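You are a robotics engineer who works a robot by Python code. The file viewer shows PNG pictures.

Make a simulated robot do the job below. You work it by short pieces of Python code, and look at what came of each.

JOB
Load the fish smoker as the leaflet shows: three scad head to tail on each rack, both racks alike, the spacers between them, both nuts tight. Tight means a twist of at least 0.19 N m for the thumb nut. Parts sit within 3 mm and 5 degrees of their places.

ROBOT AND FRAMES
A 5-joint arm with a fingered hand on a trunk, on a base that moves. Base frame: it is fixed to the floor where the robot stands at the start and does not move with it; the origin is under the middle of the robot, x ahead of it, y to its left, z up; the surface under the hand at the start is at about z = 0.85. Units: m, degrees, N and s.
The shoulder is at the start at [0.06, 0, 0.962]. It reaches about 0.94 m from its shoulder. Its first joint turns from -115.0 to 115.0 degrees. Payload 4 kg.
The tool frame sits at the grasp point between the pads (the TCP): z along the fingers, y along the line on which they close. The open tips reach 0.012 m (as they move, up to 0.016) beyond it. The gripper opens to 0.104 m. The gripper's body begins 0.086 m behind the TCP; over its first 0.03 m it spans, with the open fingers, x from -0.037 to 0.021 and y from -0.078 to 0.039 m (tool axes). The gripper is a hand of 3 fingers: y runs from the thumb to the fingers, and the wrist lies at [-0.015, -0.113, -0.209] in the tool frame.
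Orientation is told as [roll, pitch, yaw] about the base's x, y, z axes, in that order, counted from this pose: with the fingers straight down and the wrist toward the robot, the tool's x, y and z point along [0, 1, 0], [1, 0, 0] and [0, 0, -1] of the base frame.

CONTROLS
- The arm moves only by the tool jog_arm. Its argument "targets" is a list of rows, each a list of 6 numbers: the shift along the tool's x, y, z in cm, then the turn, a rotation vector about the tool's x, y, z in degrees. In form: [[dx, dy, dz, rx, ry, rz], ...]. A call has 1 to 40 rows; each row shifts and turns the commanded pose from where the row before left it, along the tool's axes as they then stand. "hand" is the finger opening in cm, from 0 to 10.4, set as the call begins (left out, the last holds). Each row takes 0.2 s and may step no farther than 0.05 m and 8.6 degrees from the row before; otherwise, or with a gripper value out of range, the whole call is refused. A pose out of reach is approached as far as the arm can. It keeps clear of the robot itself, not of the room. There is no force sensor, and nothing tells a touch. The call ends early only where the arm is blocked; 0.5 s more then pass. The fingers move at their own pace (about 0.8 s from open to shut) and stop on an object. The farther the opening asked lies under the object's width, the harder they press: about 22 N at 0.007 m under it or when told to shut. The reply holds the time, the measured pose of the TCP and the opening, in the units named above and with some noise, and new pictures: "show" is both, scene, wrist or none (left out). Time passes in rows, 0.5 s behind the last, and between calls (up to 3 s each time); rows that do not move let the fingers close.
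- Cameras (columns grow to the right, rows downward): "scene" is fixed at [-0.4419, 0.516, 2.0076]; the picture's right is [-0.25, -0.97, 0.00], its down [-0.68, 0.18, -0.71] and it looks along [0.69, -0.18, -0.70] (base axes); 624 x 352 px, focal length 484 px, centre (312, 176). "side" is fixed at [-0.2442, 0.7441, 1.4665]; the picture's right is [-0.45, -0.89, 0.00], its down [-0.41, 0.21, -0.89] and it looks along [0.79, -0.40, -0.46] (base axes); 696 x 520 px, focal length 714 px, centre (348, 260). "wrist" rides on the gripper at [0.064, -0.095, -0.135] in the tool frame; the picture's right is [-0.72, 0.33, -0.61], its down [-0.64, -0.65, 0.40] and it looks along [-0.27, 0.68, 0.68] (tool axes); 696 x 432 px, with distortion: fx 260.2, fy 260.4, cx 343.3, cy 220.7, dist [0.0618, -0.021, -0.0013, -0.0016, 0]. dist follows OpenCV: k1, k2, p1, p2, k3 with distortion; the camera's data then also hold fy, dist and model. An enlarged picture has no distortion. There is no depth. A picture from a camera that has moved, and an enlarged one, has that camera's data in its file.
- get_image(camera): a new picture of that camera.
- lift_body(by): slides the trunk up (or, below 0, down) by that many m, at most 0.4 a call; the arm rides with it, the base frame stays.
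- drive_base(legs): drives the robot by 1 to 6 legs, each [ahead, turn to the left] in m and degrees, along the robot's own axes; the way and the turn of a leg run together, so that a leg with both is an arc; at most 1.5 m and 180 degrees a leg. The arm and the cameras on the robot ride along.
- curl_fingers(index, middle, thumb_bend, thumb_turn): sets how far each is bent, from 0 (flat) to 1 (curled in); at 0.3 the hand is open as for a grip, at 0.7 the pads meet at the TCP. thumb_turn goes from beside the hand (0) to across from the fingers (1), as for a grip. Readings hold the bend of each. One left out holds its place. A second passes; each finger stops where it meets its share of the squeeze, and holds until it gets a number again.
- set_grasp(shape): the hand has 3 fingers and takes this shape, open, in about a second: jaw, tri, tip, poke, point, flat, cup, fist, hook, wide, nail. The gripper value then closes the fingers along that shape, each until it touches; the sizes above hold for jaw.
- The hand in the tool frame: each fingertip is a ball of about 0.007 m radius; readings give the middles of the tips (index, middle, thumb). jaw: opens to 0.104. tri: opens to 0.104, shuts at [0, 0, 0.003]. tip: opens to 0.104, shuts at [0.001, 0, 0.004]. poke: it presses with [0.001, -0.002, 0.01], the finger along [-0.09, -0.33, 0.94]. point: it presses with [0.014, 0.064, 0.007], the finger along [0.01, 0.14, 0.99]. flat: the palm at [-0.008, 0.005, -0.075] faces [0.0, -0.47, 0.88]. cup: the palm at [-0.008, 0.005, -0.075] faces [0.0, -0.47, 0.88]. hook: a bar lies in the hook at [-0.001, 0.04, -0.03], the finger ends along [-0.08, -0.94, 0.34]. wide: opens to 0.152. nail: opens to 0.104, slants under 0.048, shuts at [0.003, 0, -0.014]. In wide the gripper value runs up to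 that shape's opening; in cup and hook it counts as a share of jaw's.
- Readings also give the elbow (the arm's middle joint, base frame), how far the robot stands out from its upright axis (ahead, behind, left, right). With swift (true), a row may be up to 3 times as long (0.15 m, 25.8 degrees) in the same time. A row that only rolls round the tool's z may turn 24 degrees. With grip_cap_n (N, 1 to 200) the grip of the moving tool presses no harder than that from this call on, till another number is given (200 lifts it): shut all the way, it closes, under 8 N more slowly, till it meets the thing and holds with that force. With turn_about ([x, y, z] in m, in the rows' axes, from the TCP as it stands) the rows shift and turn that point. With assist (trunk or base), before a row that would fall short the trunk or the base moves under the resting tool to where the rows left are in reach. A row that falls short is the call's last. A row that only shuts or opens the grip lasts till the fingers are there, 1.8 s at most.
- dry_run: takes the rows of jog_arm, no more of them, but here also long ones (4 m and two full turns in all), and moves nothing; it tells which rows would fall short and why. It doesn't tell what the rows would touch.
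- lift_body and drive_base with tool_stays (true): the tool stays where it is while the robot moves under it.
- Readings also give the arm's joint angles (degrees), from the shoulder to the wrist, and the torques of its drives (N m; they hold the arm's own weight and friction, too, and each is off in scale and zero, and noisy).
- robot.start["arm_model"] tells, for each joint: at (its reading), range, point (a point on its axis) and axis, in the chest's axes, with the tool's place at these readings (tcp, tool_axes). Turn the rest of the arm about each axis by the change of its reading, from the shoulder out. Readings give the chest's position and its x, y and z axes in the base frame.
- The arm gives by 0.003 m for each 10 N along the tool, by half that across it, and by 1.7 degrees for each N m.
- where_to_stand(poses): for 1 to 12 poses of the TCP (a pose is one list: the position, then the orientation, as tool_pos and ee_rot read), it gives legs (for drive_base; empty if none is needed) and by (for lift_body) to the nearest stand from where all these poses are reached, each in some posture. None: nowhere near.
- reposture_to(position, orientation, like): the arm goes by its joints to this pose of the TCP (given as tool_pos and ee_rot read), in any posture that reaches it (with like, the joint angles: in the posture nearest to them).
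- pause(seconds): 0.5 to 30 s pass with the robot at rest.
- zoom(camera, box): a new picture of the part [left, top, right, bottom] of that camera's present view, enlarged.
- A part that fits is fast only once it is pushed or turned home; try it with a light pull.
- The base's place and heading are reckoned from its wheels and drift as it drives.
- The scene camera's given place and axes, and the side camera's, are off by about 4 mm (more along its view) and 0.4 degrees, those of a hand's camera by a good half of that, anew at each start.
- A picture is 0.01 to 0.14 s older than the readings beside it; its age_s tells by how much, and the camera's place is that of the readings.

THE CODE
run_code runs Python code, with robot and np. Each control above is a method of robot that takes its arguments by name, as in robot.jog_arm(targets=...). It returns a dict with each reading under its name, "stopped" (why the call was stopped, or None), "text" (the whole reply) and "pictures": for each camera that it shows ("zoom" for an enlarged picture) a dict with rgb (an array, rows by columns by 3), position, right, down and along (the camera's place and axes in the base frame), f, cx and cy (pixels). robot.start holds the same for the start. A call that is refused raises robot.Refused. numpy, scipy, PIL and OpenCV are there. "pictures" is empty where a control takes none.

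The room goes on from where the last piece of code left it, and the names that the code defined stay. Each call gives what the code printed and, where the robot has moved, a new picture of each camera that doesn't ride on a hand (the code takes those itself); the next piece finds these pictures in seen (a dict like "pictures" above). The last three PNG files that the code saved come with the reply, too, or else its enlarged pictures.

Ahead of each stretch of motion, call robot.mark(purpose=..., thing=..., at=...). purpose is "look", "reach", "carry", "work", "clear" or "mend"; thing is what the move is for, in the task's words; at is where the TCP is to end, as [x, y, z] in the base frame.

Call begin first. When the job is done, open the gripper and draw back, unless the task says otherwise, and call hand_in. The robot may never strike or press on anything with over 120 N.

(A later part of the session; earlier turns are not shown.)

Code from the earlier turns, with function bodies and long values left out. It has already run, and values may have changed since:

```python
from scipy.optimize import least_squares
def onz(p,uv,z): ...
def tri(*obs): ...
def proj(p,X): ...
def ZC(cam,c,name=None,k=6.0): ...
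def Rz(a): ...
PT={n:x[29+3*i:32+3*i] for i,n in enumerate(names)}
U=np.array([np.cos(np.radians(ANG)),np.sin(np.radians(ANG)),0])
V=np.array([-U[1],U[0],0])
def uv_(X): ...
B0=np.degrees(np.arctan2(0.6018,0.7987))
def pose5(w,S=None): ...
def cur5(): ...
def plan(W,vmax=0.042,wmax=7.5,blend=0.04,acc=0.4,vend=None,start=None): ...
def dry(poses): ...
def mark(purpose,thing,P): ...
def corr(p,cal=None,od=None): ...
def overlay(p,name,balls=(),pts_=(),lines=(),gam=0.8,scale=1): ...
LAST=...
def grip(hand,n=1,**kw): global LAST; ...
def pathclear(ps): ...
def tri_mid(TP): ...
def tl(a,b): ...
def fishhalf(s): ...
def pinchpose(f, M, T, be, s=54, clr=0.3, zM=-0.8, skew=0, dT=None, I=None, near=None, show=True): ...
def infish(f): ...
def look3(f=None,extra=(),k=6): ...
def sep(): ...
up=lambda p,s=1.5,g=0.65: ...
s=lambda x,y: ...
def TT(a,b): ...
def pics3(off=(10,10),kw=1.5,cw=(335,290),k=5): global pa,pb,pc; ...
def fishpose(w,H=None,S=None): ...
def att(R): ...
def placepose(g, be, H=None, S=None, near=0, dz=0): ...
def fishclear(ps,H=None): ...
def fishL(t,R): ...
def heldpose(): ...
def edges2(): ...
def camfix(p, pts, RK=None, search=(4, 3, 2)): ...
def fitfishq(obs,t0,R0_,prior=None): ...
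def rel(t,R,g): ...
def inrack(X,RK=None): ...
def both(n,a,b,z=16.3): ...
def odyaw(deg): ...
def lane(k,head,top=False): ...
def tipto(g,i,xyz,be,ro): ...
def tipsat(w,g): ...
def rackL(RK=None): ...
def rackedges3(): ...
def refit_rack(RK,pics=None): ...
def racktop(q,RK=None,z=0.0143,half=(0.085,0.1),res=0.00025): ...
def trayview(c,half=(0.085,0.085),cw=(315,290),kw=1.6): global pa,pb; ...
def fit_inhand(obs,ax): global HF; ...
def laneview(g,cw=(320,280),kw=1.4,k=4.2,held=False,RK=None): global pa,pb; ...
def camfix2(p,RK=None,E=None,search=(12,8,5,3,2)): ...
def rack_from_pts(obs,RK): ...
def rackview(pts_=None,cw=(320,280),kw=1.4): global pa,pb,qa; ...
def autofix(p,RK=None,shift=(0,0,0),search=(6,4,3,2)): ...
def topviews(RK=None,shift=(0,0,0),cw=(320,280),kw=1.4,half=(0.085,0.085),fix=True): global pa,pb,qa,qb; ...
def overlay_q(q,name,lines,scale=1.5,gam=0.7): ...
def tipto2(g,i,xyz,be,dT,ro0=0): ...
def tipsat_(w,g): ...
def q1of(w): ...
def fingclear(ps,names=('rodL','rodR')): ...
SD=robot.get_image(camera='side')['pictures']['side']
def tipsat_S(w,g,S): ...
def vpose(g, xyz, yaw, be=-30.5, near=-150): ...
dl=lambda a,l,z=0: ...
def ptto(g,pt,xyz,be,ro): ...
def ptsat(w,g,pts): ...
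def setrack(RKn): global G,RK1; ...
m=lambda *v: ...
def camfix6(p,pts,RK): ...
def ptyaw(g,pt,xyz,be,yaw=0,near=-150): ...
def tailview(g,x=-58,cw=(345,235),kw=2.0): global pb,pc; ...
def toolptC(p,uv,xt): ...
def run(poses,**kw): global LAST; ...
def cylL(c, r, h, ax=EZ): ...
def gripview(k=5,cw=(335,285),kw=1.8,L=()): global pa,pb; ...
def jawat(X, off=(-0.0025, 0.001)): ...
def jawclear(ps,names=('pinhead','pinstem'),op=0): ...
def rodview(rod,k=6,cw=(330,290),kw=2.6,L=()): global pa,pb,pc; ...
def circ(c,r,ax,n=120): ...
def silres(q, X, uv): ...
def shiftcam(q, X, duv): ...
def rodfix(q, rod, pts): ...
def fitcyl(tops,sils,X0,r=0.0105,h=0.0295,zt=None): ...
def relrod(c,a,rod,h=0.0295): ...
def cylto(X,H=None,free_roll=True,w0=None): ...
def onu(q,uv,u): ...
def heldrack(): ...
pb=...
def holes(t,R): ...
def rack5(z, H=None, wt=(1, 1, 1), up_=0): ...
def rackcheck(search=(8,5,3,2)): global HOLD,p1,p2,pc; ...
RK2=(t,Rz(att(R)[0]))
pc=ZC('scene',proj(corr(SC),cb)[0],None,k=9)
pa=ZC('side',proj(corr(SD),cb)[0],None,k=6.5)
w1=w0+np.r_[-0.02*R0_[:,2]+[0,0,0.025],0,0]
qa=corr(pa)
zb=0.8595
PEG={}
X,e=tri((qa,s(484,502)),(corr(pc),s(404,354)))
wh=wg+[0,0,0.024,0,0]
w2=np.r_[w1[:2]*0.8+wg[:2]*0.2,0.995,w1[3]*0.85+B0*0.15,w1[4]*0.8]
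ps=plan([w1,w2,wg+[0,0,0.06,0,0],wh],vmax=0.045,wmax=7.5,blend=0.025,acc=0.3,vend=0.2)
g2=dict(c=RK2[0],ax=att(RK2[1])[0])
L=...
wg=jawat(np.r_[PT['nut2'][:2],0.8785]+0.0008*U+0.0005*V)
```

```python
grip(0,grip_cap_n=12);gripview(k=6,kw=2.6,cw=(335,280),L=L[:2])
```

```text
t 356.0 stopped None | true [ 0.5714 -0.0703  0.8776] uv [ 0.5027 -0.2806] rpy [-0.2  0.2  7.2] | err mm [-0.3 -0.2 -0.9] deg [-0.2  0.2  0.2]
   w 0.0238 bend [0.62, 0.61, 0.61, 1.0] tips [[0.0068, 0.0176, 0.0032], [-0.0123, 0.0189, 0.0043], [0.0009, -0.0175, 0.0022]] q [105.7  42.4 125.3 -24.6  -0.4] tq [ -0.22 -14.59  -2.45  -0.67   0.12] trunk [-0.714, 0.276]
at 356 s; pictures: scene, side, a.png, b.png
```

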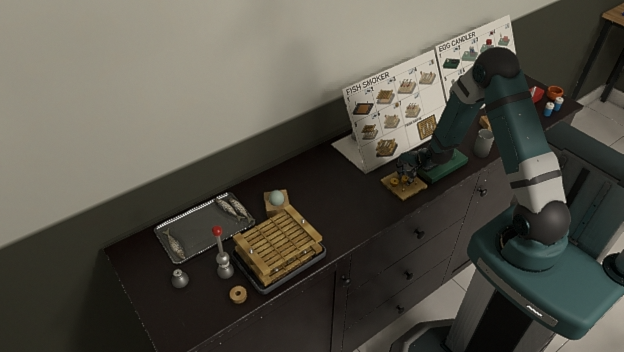

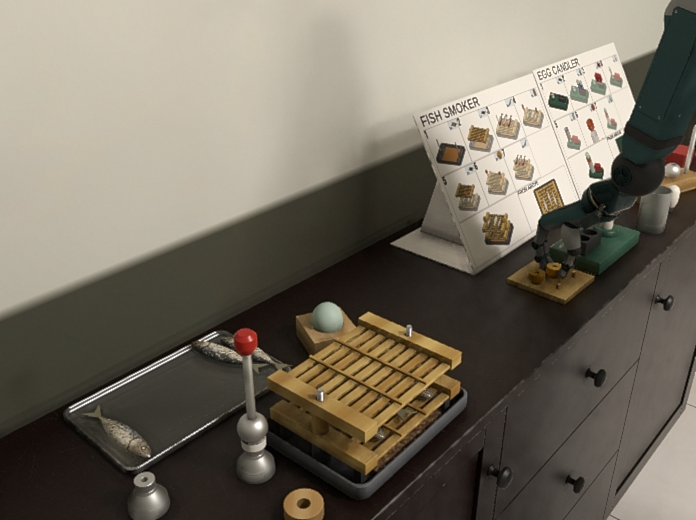

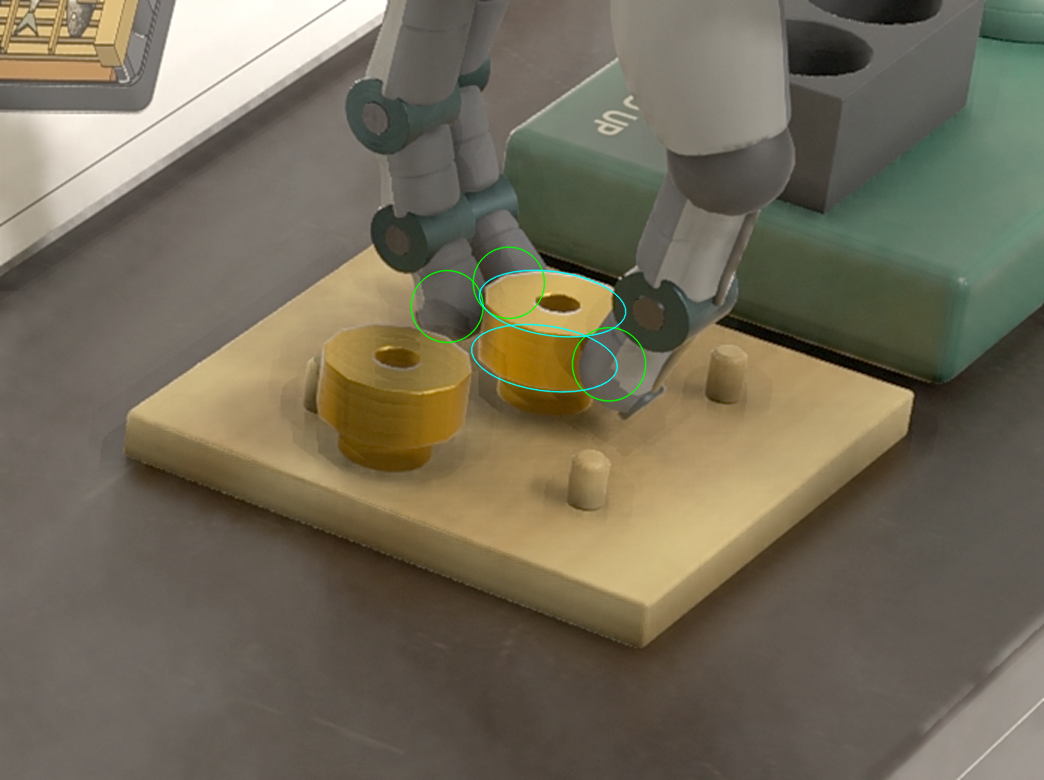

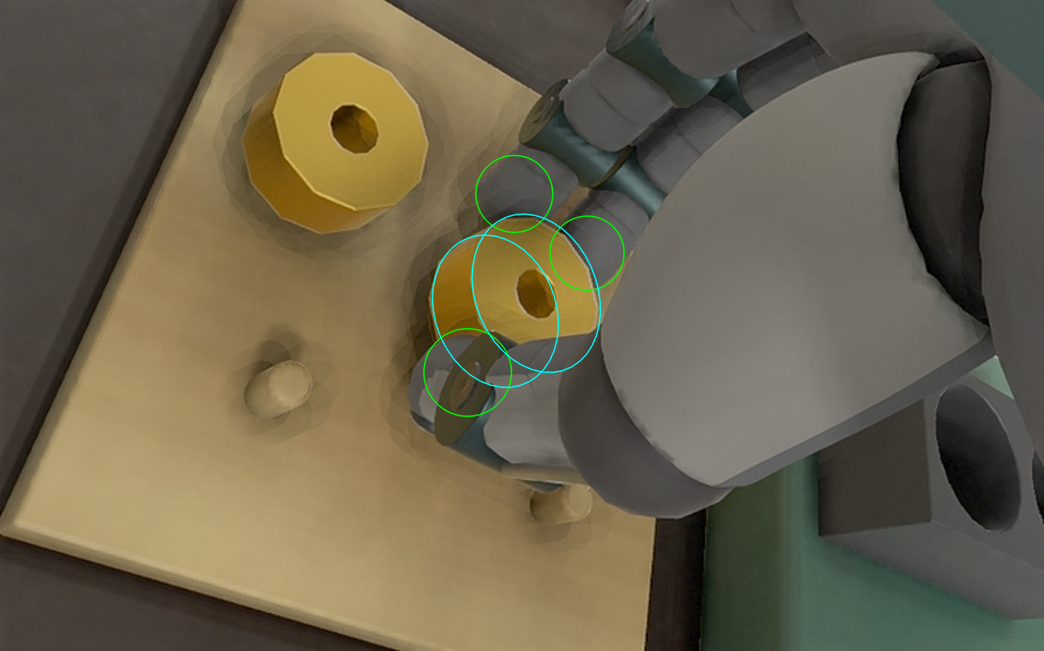

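```python
w0=cur5();Hn=(np.array([-0.003,0.0005,0.019]),np.array([0,0,-1.]));wr=cylto(PT['rodR']+[0,0,0.008],H=Hn);print(wr)
ps=plan([w0+[0,0,0.05,0,0],np.r_[w0[:2]*0.6+wr[:2]*0.4,0.988,wr[3:]],np.r_[w0[:2]*0.1+wr[:2]*0.9,0.991,wr[3:]],wr],vmax=0.045,blend=0.03,acc=0.22,vend=0.15)
if dry(ps):
    mark('carry','thumb nut 1',wr-[0,0,0.012,0,0]);run(ps);rodview('rodR')
```

```text
[ 0.4218  0.3158  0.9819 36.9971 -0.    ]
16 rows: every row is in reach
t 359.6 stopped None | true [0.4217 0.3155 0.9807] uv [0.5095 0.1332] rpy [ 0.  -0.1 53.1] | err mm [-0.1 -0.2 -1.2] deg [ 0.1 -0.1 -0.1]
   w 0.0217 bend [0.63, 0.62, 0.62, 1.0] tips [[0.0062, 0.0163, 0.0033], [-0.0108, 0.0177, 0.003], [0.0003, -0.0184, 0.0032]] q [ 59.5  33.7 112.3  -3.2   0. ] tq [ -0.35 -15.81  -4.6   -0.65   0.12] trunk [-0.714, 0.276]
at 360 s; pictures: scene, side, a.png, b.png, c.png
```

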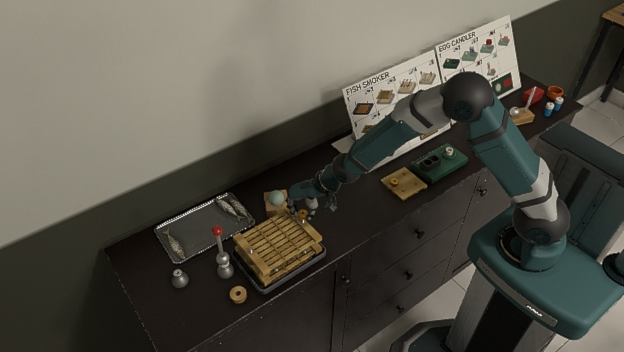

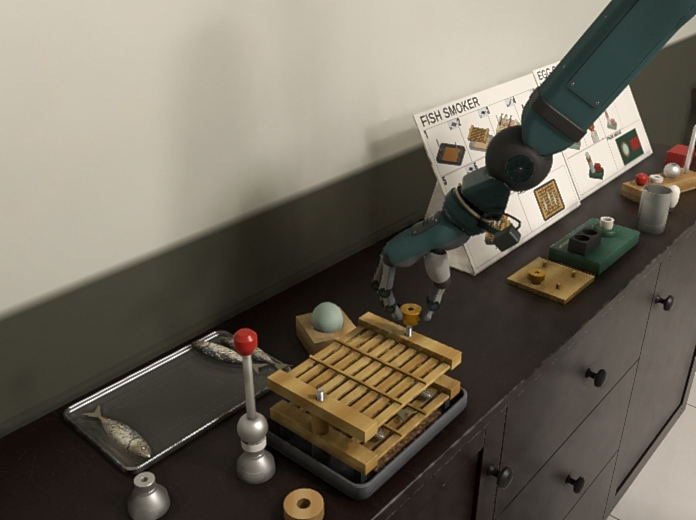

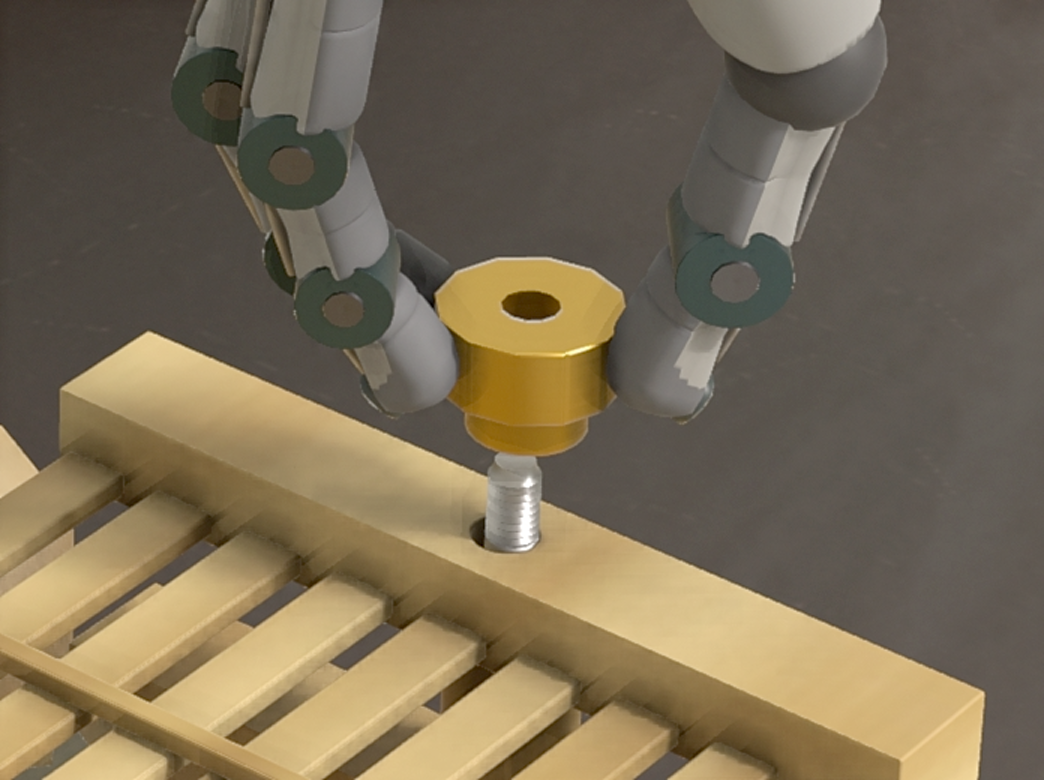

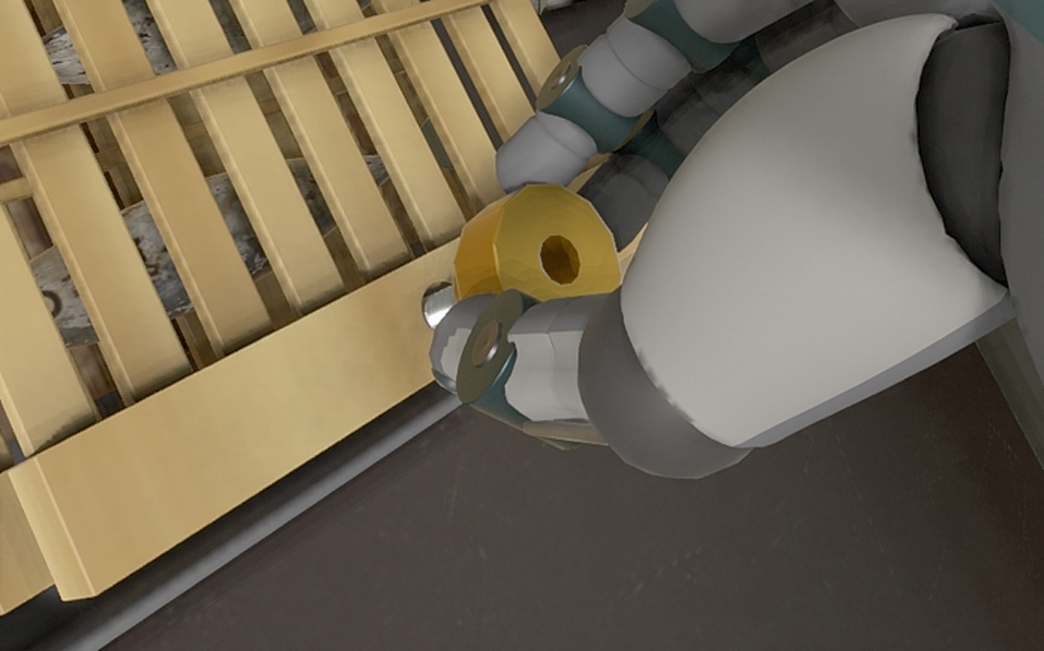

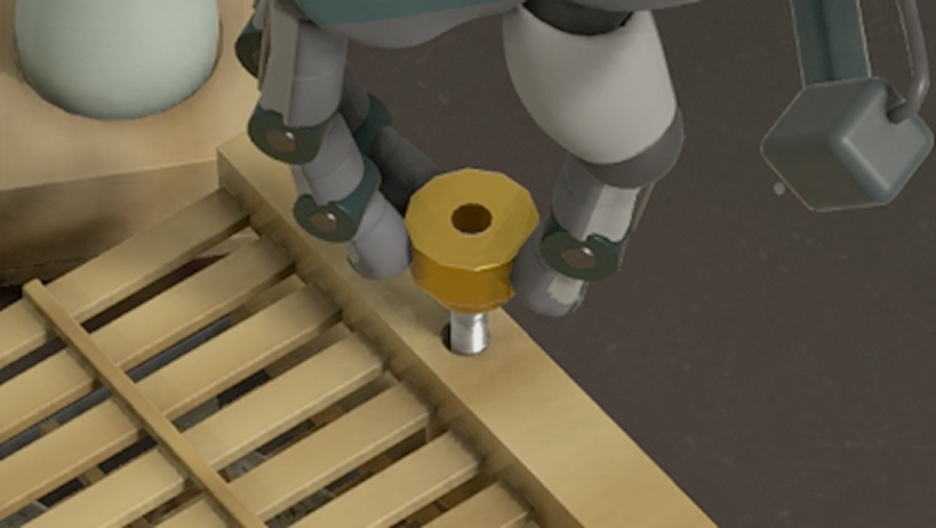

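```python
import inspect
rodview('rodR')
```

```text
at 360 s; pictures: a.png, b.png, c.png
```

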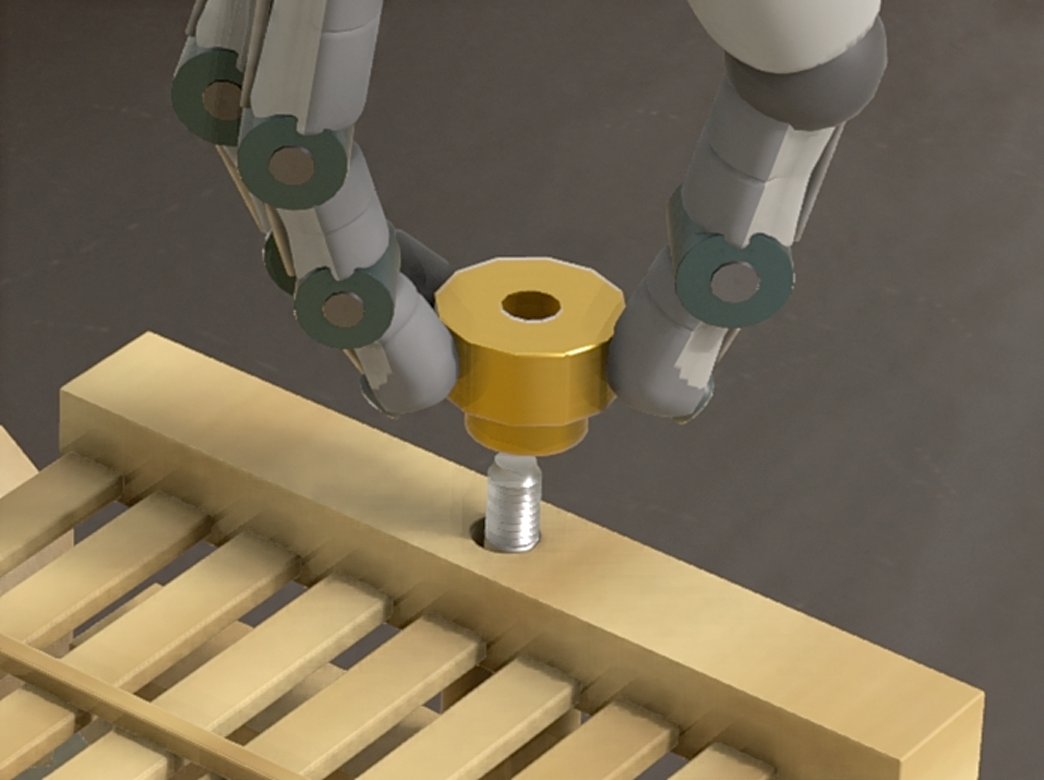

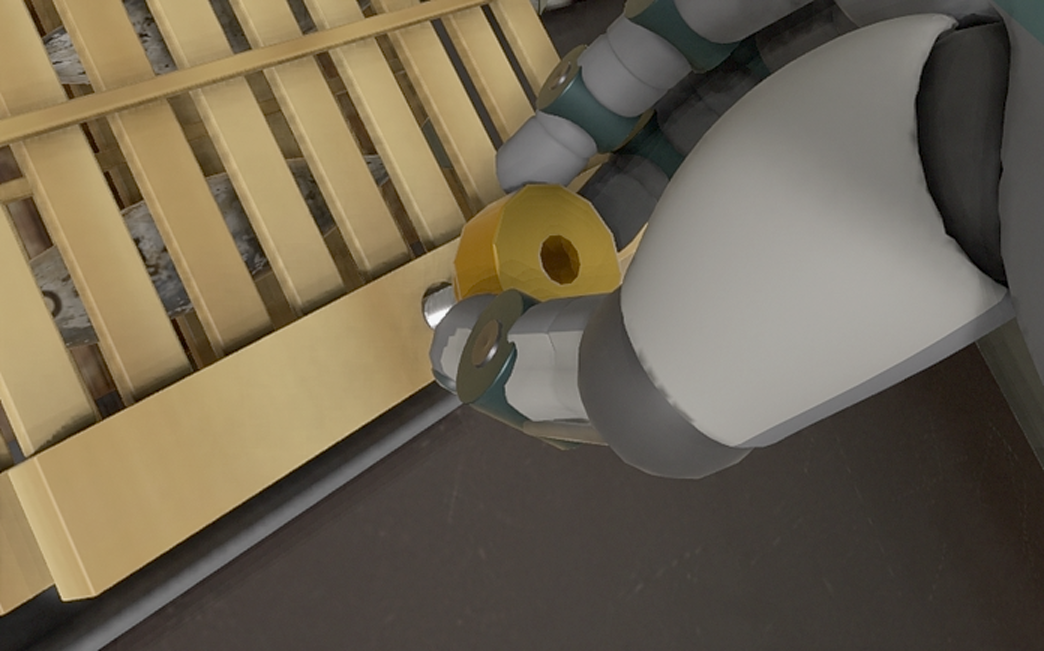

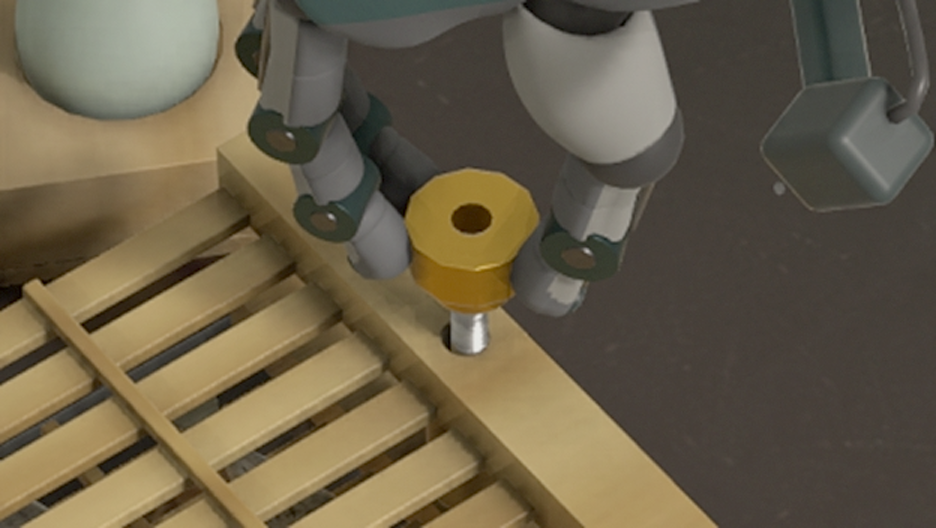

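```python
def fitnut(tops,neck,head,X0,wt=1.0):
    def mk(v): a=np.array([v[3],v[4],1.]);return X0+v[:3],a/np.linalg.norm(a)
    def e(v):
        c,a=mk(v);N=np.r_[circ(c-0.012*a,0.00875,a),circ(c-0.0198*a,0.00875,a)];H=np.r_[circ(c,0.0136,a),circ(c-0.012*a,0.0136,a)];o=[]
        k=lambda q:((c-q['position'])@q['along'])/q['f']*1000
        for q,uv in tops: o+=list((proj(q,c)[0]-uv)*k(q))
        for q,uv in neck: o+=list(silres(q,N,np.array(uv))*k(q))
        for q,uv in head: o+=list(silres(q,H,np.array(uv))*k(q)*0.5)
        o+=[v[3]*wt,v[4]*wt]
        return np.array(o)
    r_=least_squares(e,np.zeros(5),x_scale=[1e-3]*3+[0.03]*2);print('res mm',r_.fun.round(2));return mk(r_.x)
def nutL(c,a): return cylL(c,0.0136,0.012,a)+cylL(c-0.012*a,0.00875,0.008,a)+cylL(c,0.004,0,a)
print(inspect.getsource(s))
qa=rodfix(corr(pa),'rodR',[(0.9549,s(515.5,461)),(0.9413,s(512,538))])
qc=rodfix(corr(pc),'rodR',[(0.9413,s(469,340)),(0.949,s(469.5,318))])
qb=rodfix(corr(pb),'rodR',[(0.9413,s(441,305))])
P,R=pose5(cur5())
c,a=fitnut([(qa,s(531,305)),(qc,s(471.5,218)),(qb,s(560,260))],[(qa,[s(465,422),s(588,425),s(527,455),s(490,448),s(565,448)]),(qc,[s(474,313)])],[(qc,[s(405,220),s(539,220)]),(qa,[s(435,303),s(626,305)]),(qb,[s(455,265)])],P+R@Hn[0]+[0,0,0.02])
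relrod(c,a,'rodR',h=0.02)
print(R.T@(c-P)*1000)
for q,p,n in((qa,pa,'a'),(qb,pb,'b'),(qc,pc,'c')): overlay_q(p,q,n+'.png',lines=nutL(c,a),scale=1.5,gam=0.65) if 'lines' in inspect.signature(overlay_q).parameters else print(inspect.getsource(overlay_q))
```

```text
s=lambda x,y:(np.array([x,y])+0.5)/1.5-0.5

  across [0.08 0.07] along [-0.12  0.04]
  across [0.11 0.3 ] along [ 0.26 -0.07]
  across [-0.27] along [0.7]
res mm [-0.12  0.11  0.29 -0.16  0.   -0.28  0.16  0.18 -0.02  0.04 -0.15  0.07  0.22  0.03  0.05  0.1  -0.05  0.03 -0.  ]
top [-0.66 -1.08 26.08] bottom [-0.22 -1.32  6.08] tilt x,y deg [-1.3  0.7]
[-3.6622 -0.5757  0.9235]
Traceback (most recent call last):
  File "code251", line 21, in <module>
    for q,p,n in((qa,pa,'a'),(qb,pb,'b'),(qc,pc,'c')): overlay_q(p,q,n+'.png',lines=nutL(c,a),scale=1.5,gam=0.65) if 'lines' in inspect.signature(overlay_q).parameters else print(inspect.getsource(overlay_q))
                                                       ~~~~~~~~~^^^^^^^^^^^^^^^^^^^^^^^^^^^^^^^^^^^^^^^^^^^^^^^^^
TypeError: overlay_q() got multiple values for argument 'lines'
at 360 s; pictures: none, as the robot has not moved
```

```python
P,R=pose5(cur5())
HS=(R.T@(c-0.02*a-P),R.T@a)
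print(HS)
tq0=np.array(LAST['joint torques'])
w1=cylto(PT['rodR']+[0,0,0.003]);w2=cylto(PT['rodR']+[0,0,-0.0035],w0=w1)
print(cur5(),w1,w2)
ps=plan([w1,w2],vmax=0.003,blend=0.001)
print(len(ps))
mark('carry','thumb nut',w2)
run(ps)
print(LAST['joint torques'],tq0,LAST['fingertips'])
rodview('rodR')
```

```text
(array([-0.0032, -0.0008,  0.0209]), array([-0.0221,  0.0123, -0.9997]))
[ 0.4218  0.3158  0.9819 36.9971 -0.0072] [ 0.4218  0.3169  0.9787 37.7223 -2.0677] [ 0.4218  0.3169  0.9722 37.7223 -2.0677]
6
t 361.0 stopped None | true [0.4219 0.3187 0.9713] uv [0.5109 0.1361] rpy [-1.3 -0.7 55. ] | err mm [ 0.1  1.8 -0.9] deg [-0. -0. -0.]
   w 0.0218 bend [0.63, 0.62, 0.62, 1.0] tips [[0.0062, 0.0163, 0.0033], [-0.0108, 0.0177, 0.003], [0.0003, -0.0184, 0.0032]] q [ 59.4  35.  112.2  -4.9  -2.1] tq [ -0.11 -15.3   -5.05  -0.7    0.13] trunk [-0.714, 0.276]
[-0.11, -15.3, -0.39, -5.05, 0.01, -0.7, 0.13] [ -0.35 -15.81  -0.33  -4.6    0.05  -0.65   0.12] [[0.0062, 0.0163, 0.0033], [-0.0108, 0.0177, 0.003], [0.0003, -0.0184, 0.0032]]
at 361 s; pictures: scene, side, a.png, b.png, c.png
```

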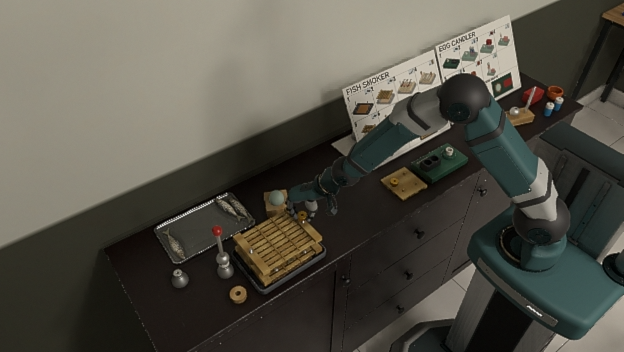

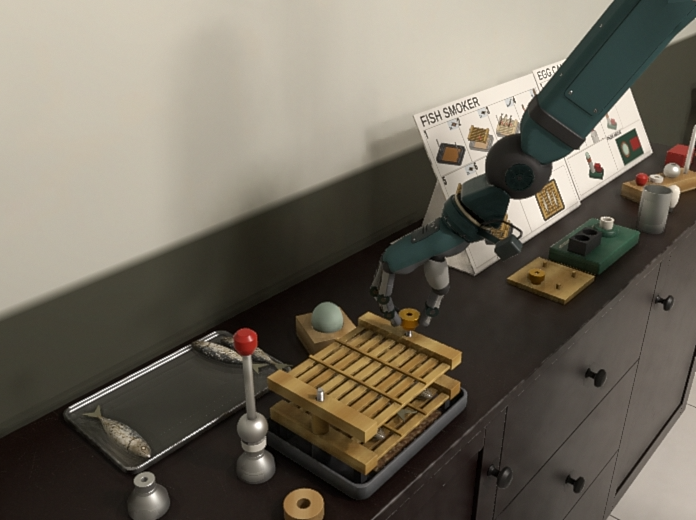

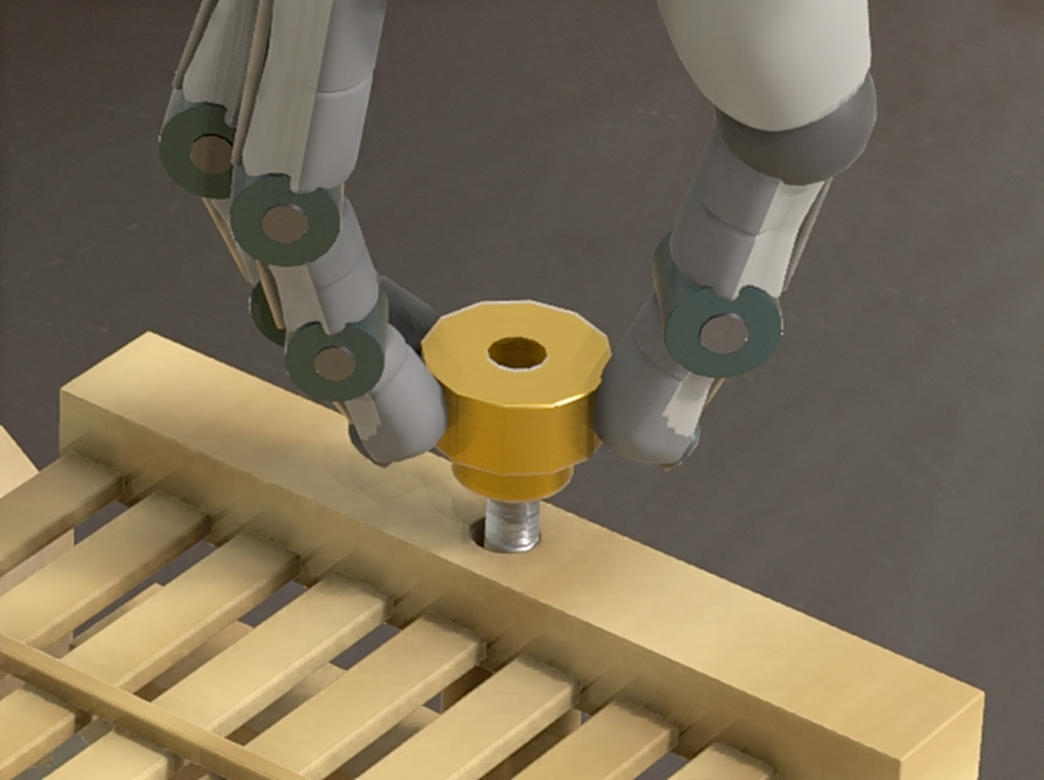

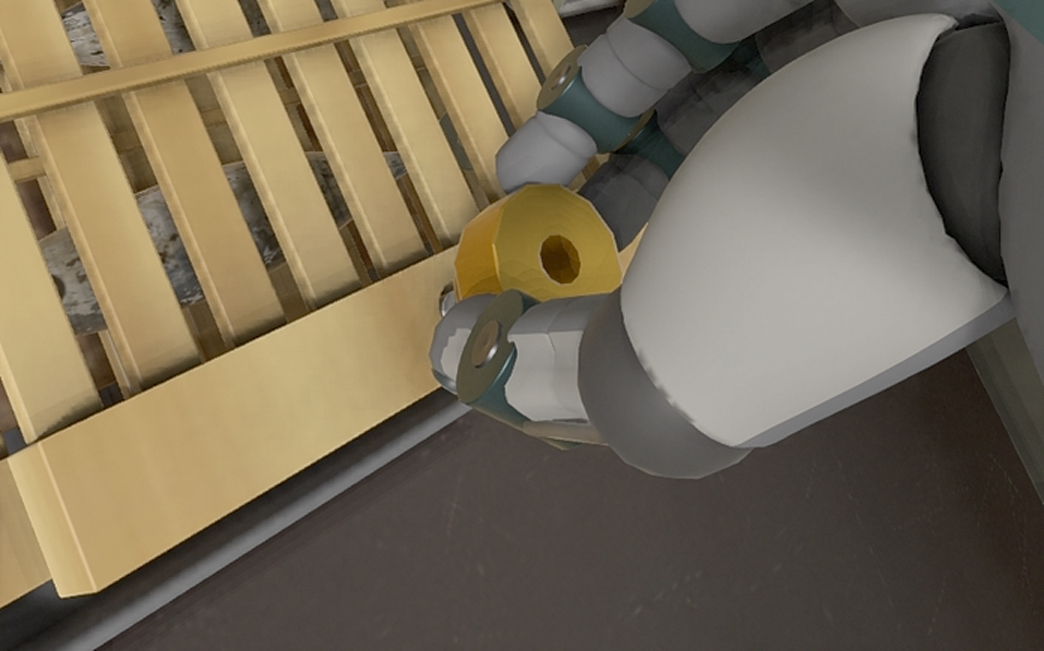

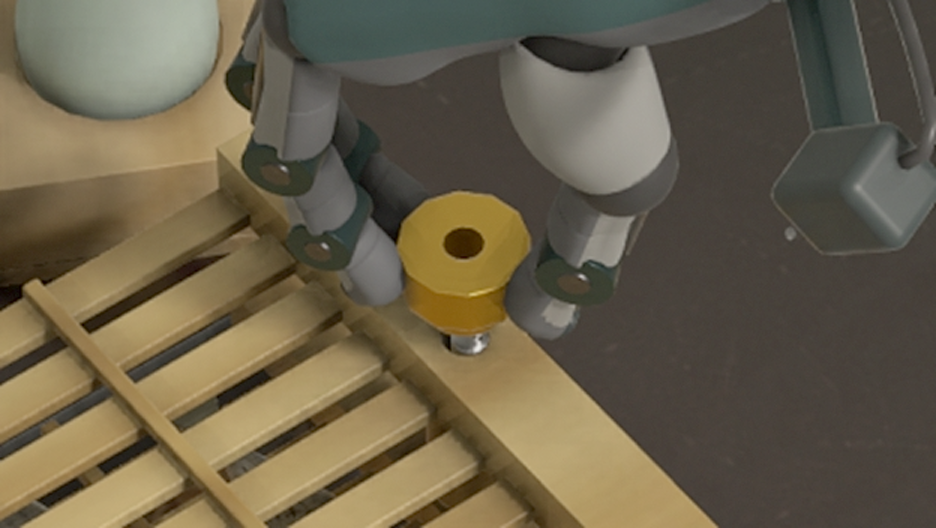

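```python
qa=rodfix(corr(pa),'rodR',[(0.9413,s(512,538))])
qc=rodfix(corr(pc),'rodR',[(0.9413,s(469,340))])
P,R=pose5(cur5())
c2,a2=fitnut([(qa,s(517,353)),(qc,s(463.5,243))],[(qa,[s(451,466),s(574,470),s(513,502)]),(qc,[s(466,336)])],[(qc,[s(397,245),s(531,245)]),(qa,[s(421,350),s(612,353)])],P+R@Hn[0]+[0,0,0.02])
relrod(c2,a2,'rodR',h=0.02)
print(R.T@(c2-P)*1000)
print(LAST['text'])
```

```text
  across [0.07] along [0.04]
  across [0.11] along [0.26]
res mm [-0.06  0.04  0.06  0.02  0.2   0.2   0.1  -0.05  0.13  0.17  0.1   0.09 -0.01  0.01]
top [ 0.34  0.72 18.75] bottom [ 0.42  0.35 -1.25] tilt x,y deg [-0.2  1. ]
[-2.9564 -0.0641 -1.3364]
time_s: 361.0
tool_pos: [0.4414, 0.2884, 0.9713]
ee_rot: [-1.3, -0.7, 51.6]
width: 0.0218
shape: jaw
bend: [0.63, 0.62, 0.62, 1.0]
fingertips: [[0.0062, 0.0163, 0.0033], [-0.0108, 0.0177, 0.003], [0.0003, -0.0184, 0.0032]]
joint angles: [59.4, 35.0, 0.0, 112.2, 0.0, -4.9, -2.1]
joint torques: [-0.11, -15.3, -0.39, -5.05, 0.01, -0.7, 0.13]
elbow: [0.2313, 0.0165, 1.4567]
joints allow a turn about the tool's z of: [0.0, 0.0]
trunk travel left (down, up): [-0.714, 0.276]
robot x, y, heading: [0.1118, -0.209, 109.6]
stands out: [0.4, 0.286, 0.326, 0.537]
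chest position: [0.1076, -0.2111, 1.2016]
chest axes: [[-0.3299, 0.944, 0.0], [-0.944, -0.3299, 0.0], [0.0, 0.0, 1.0]]
at 361 s; pictures: none, as the robot has not moved
```

```python
w=cur5().copy();w[2]-=0.0025
ps=plan([w],vmax=0.0013)
print(len(ps));mark('carry','thumb nut',w)
run(ps)
print(LAST['joint torques'],LAST['fingertips'])
rodview('rodR')
```

```text
4
t 362.0 stopped None | true [0.422  0.3163 0.9686] uv [0.5102 0.1339] rpy [-1.3 -0.6 55. ] | err mm [ 0.2 -0.6 -1.1] deg [-0.1  0.  -0. ]
   w 0.0217 bend [0.63, 0.62, 0.62, 1.0] tips [[0.0062, 0.0163, 0.0033], [-0.0108, 0.0177, 0.003], [0.0003, -0.0184, 0.0032]] q [ 59.4  35.4 112.2  -5.3  -2.1] tq [ -0.14 -15.37  -5.01  -0.74   0.11] trunk [-0.714, 0.276]
[-0.14, -15.37, -0.68, -5.01, 0.0, -0.74, 0.11] [[0.0062, 0.0163, 0.0033], [-0.0108, 0.0177, 0.003], [0.0003, -0.0184, 0.0032]]
at 362 s; pictures: scene, side, a.png, b.png, c.png
```

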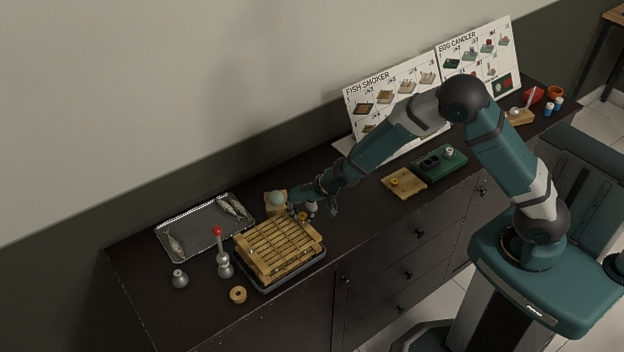

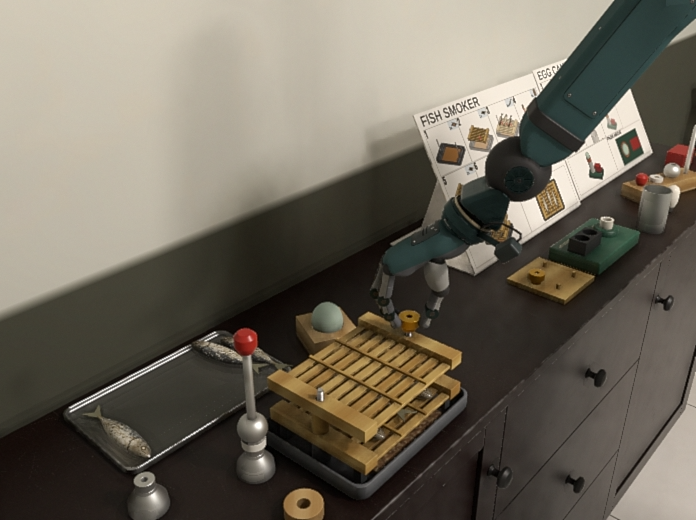

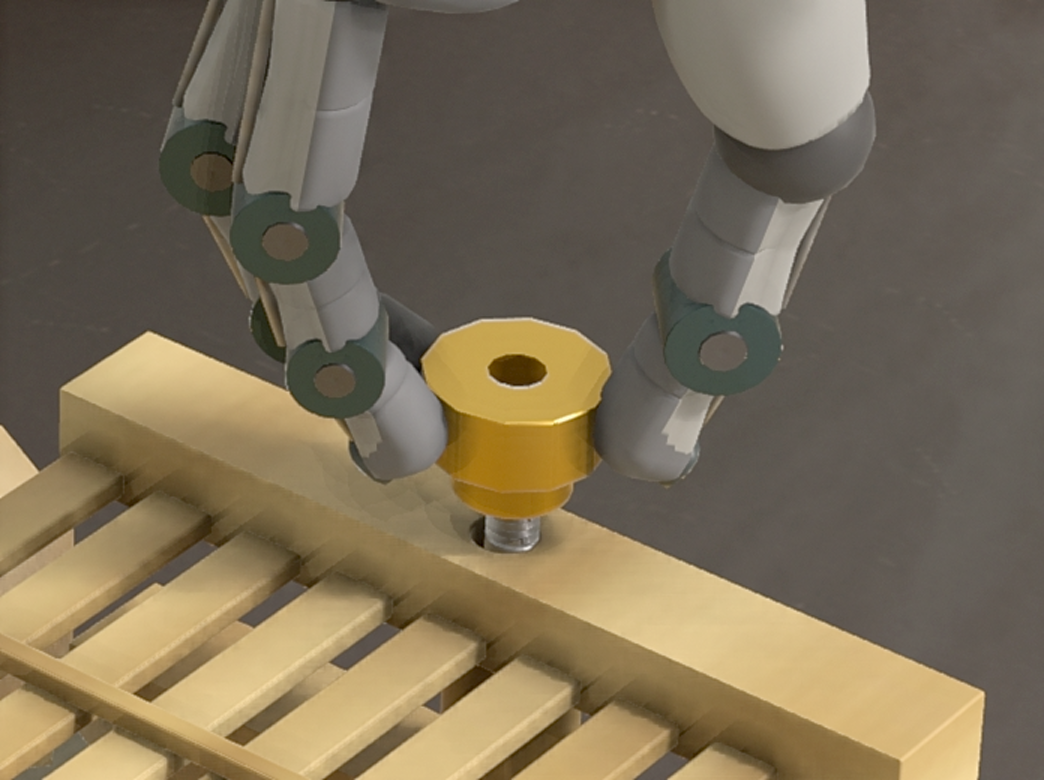

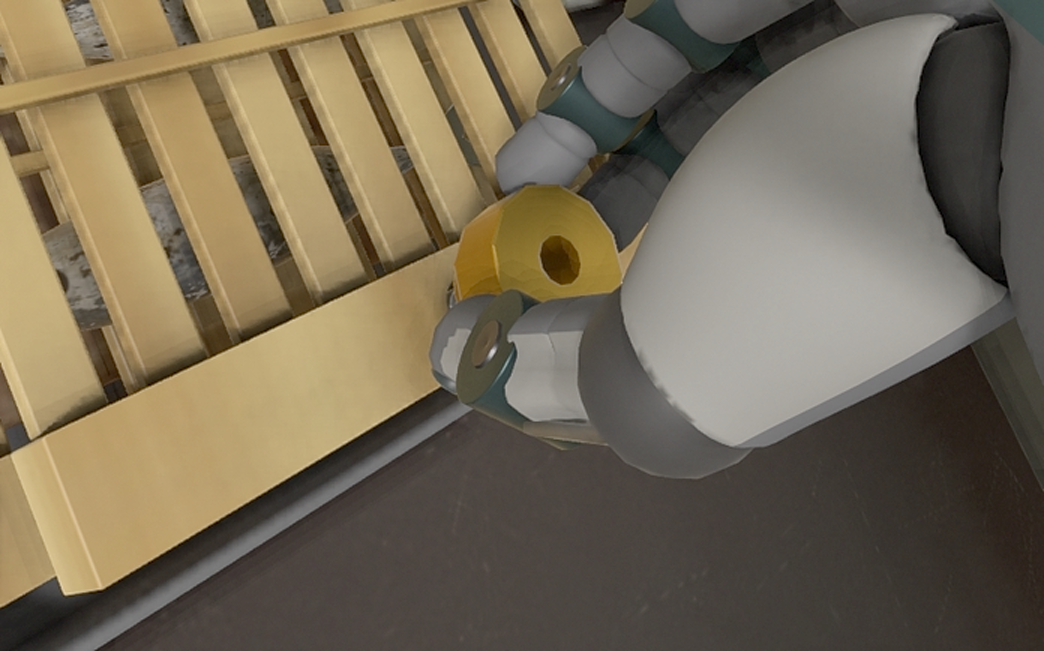

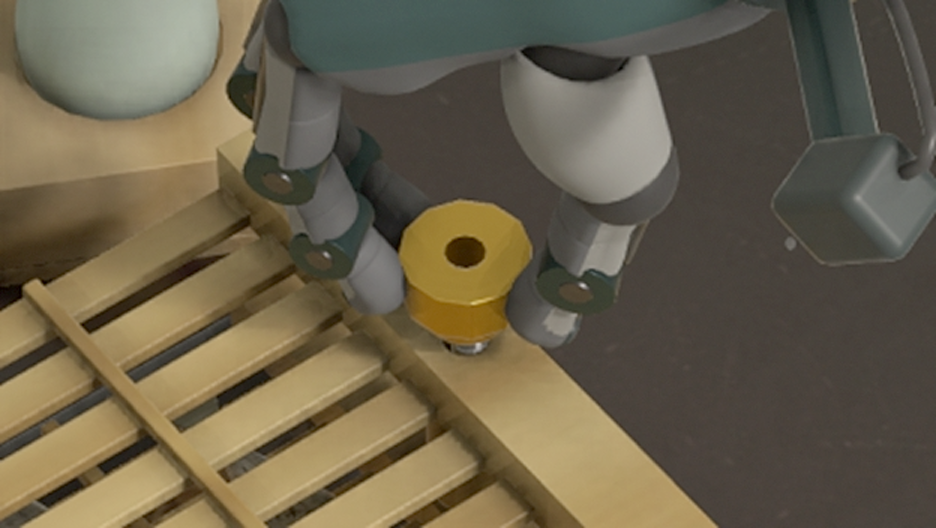

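```python
w=cur5().copy();w[2]-=0.003
ps=plan([w],vmax=0.0015)
print(len(ps));mark('carry','thumb nut',w)
run(ps)
print(LAST['joint torques'],LAST['fingertips'])
rodview('rodR')
```

```text
5
t 363.3 stopped None | true [0.4216 0.317  0.9668] uv [0.51   0.1347] rpy [-1.3 -0.6 55. ] | err mm [-0.2  0.1  0.1] deg [-0.1  0.  -0. ]
   w 0.0217 bend [0.63, 0.62, 0.62, 1.0] tips [[0.0062, 0.0163, 0.0033], [-0.0108, 0.0177, 0.003], [0.0003, -0.0184, 0.0032]] q [ 59.4  35.7 112.1  -5.6  -2.1] tq [ -0.2  -16.06  -4.99  -0.69   0.13] trunk [-0.714, 0.276]
[-0.2, -16.06, -0.5, -4.99, -0.02, -0.69, 0.13] [[0.0062, 0.0163, 0.0033], [-0.0108, 0.0177, 0.003], [0.0003, -0.0184, 0.0032]]
at 363 s; pictures: scene, side, a.png, b.png, c.png
```

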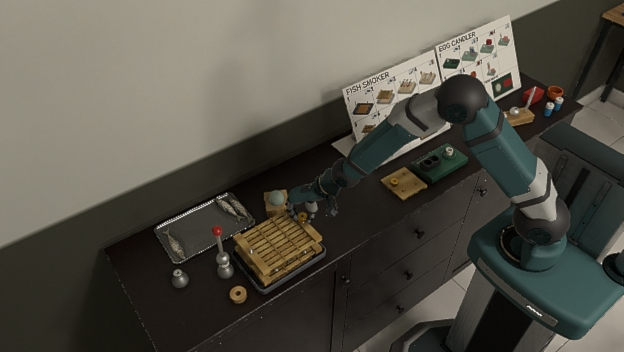

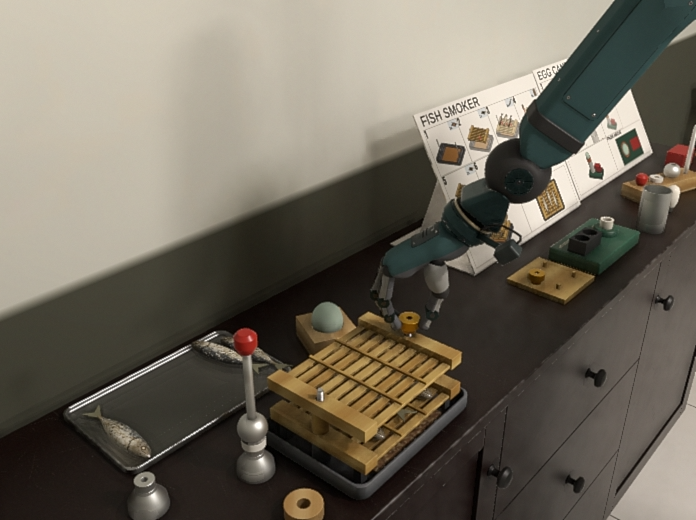

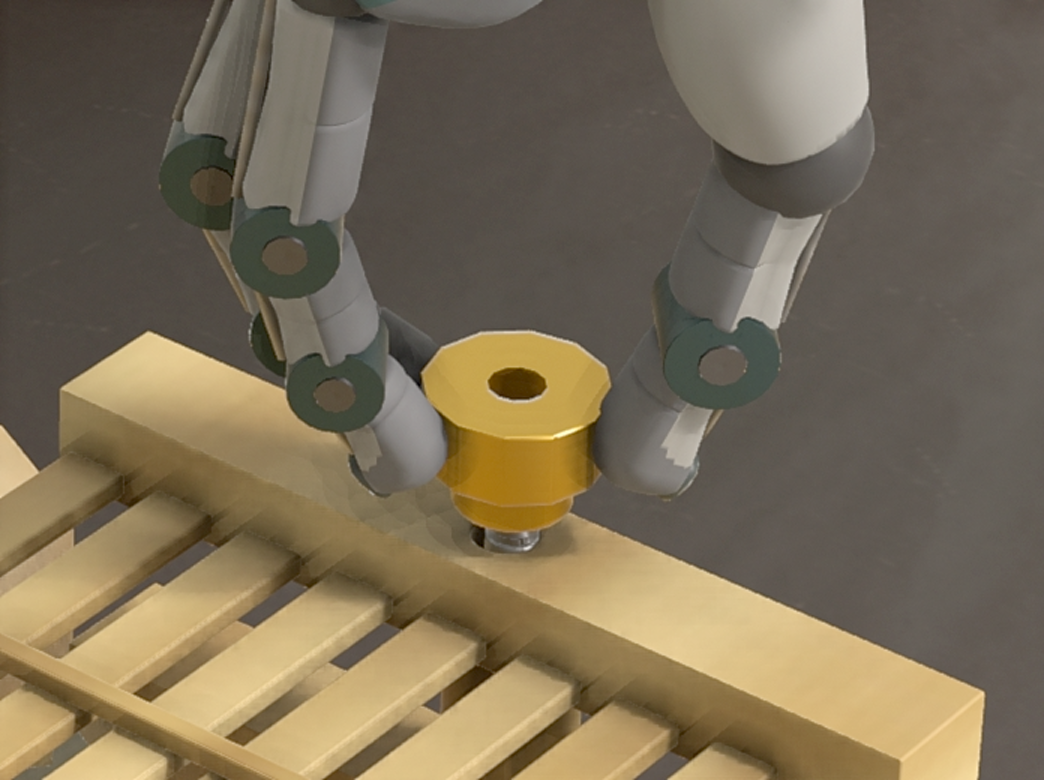

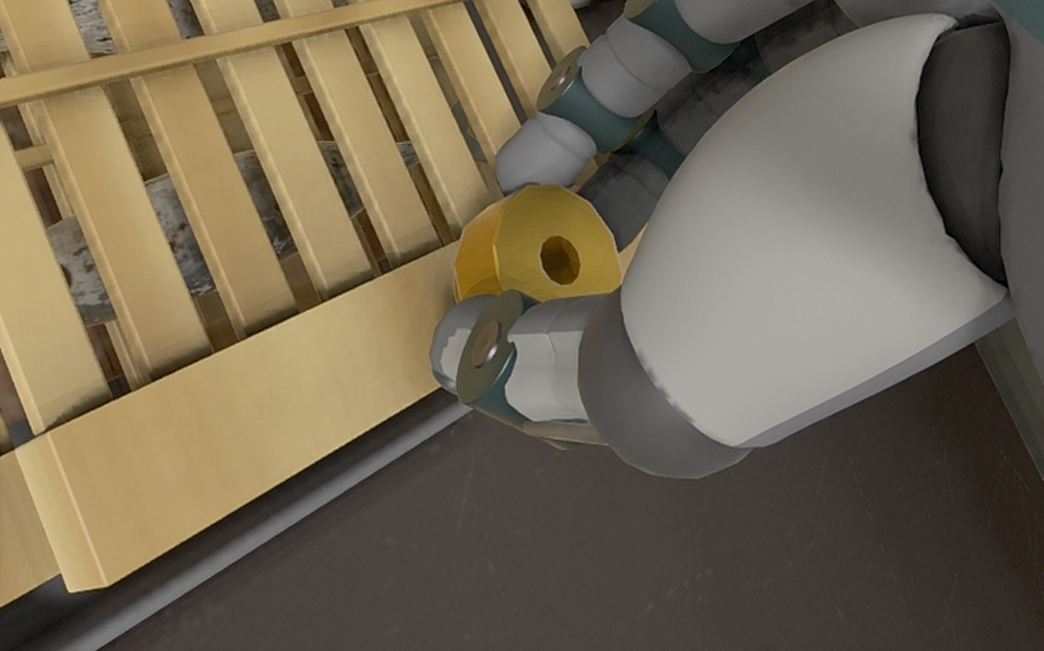

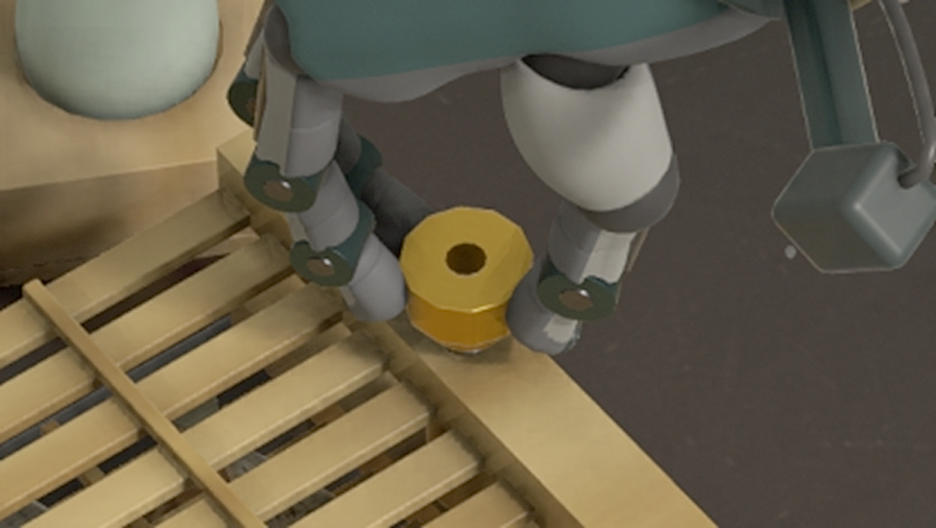

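```python
w=cur5().copy();w[2]-=0.004
ps=plan([w],vmax=0.0015)
print(len(ps));mark('carry','thumb nut',w)
run(ps)
print(LAST['joint torques'],LAST['fingertips'])
rodview('rodR')
```

```text
5
t 364.8 stopped None | true [0.4229 0.3164 0.9645] uv [0.511  0.1336] rpy [-1.3 -0.8 54.9] | err mm [ 1.1 -0.5  1.8] deg [ 0.1 -0.1 -0.1]
   w 0.0212 bend [0.64, 0.62, 0.62, 1.0] tips [[0.0059, 0.0159, 0.0039], [-0.0108, 0.0177, 0.003], [0.0003, -0.0184, 0.0032]] q [ 59.5  36.1 112.1  -6.   -2.2] tq [ -0.08 -13.93  -4.14  -0.29   0.05] trunk [-0.714, 0.276]
[-0.08, -13.93, -0.74, -4.14, 0.02, -0.29, 0.05] [[0.0059, 0.0159, 0.0039], [-0.0108, 0.0177, 0.003], [0.0003, -0.0184, 0.0032]]
at 365 s; pictures: scene, side, a.png, b.png, c.png
```

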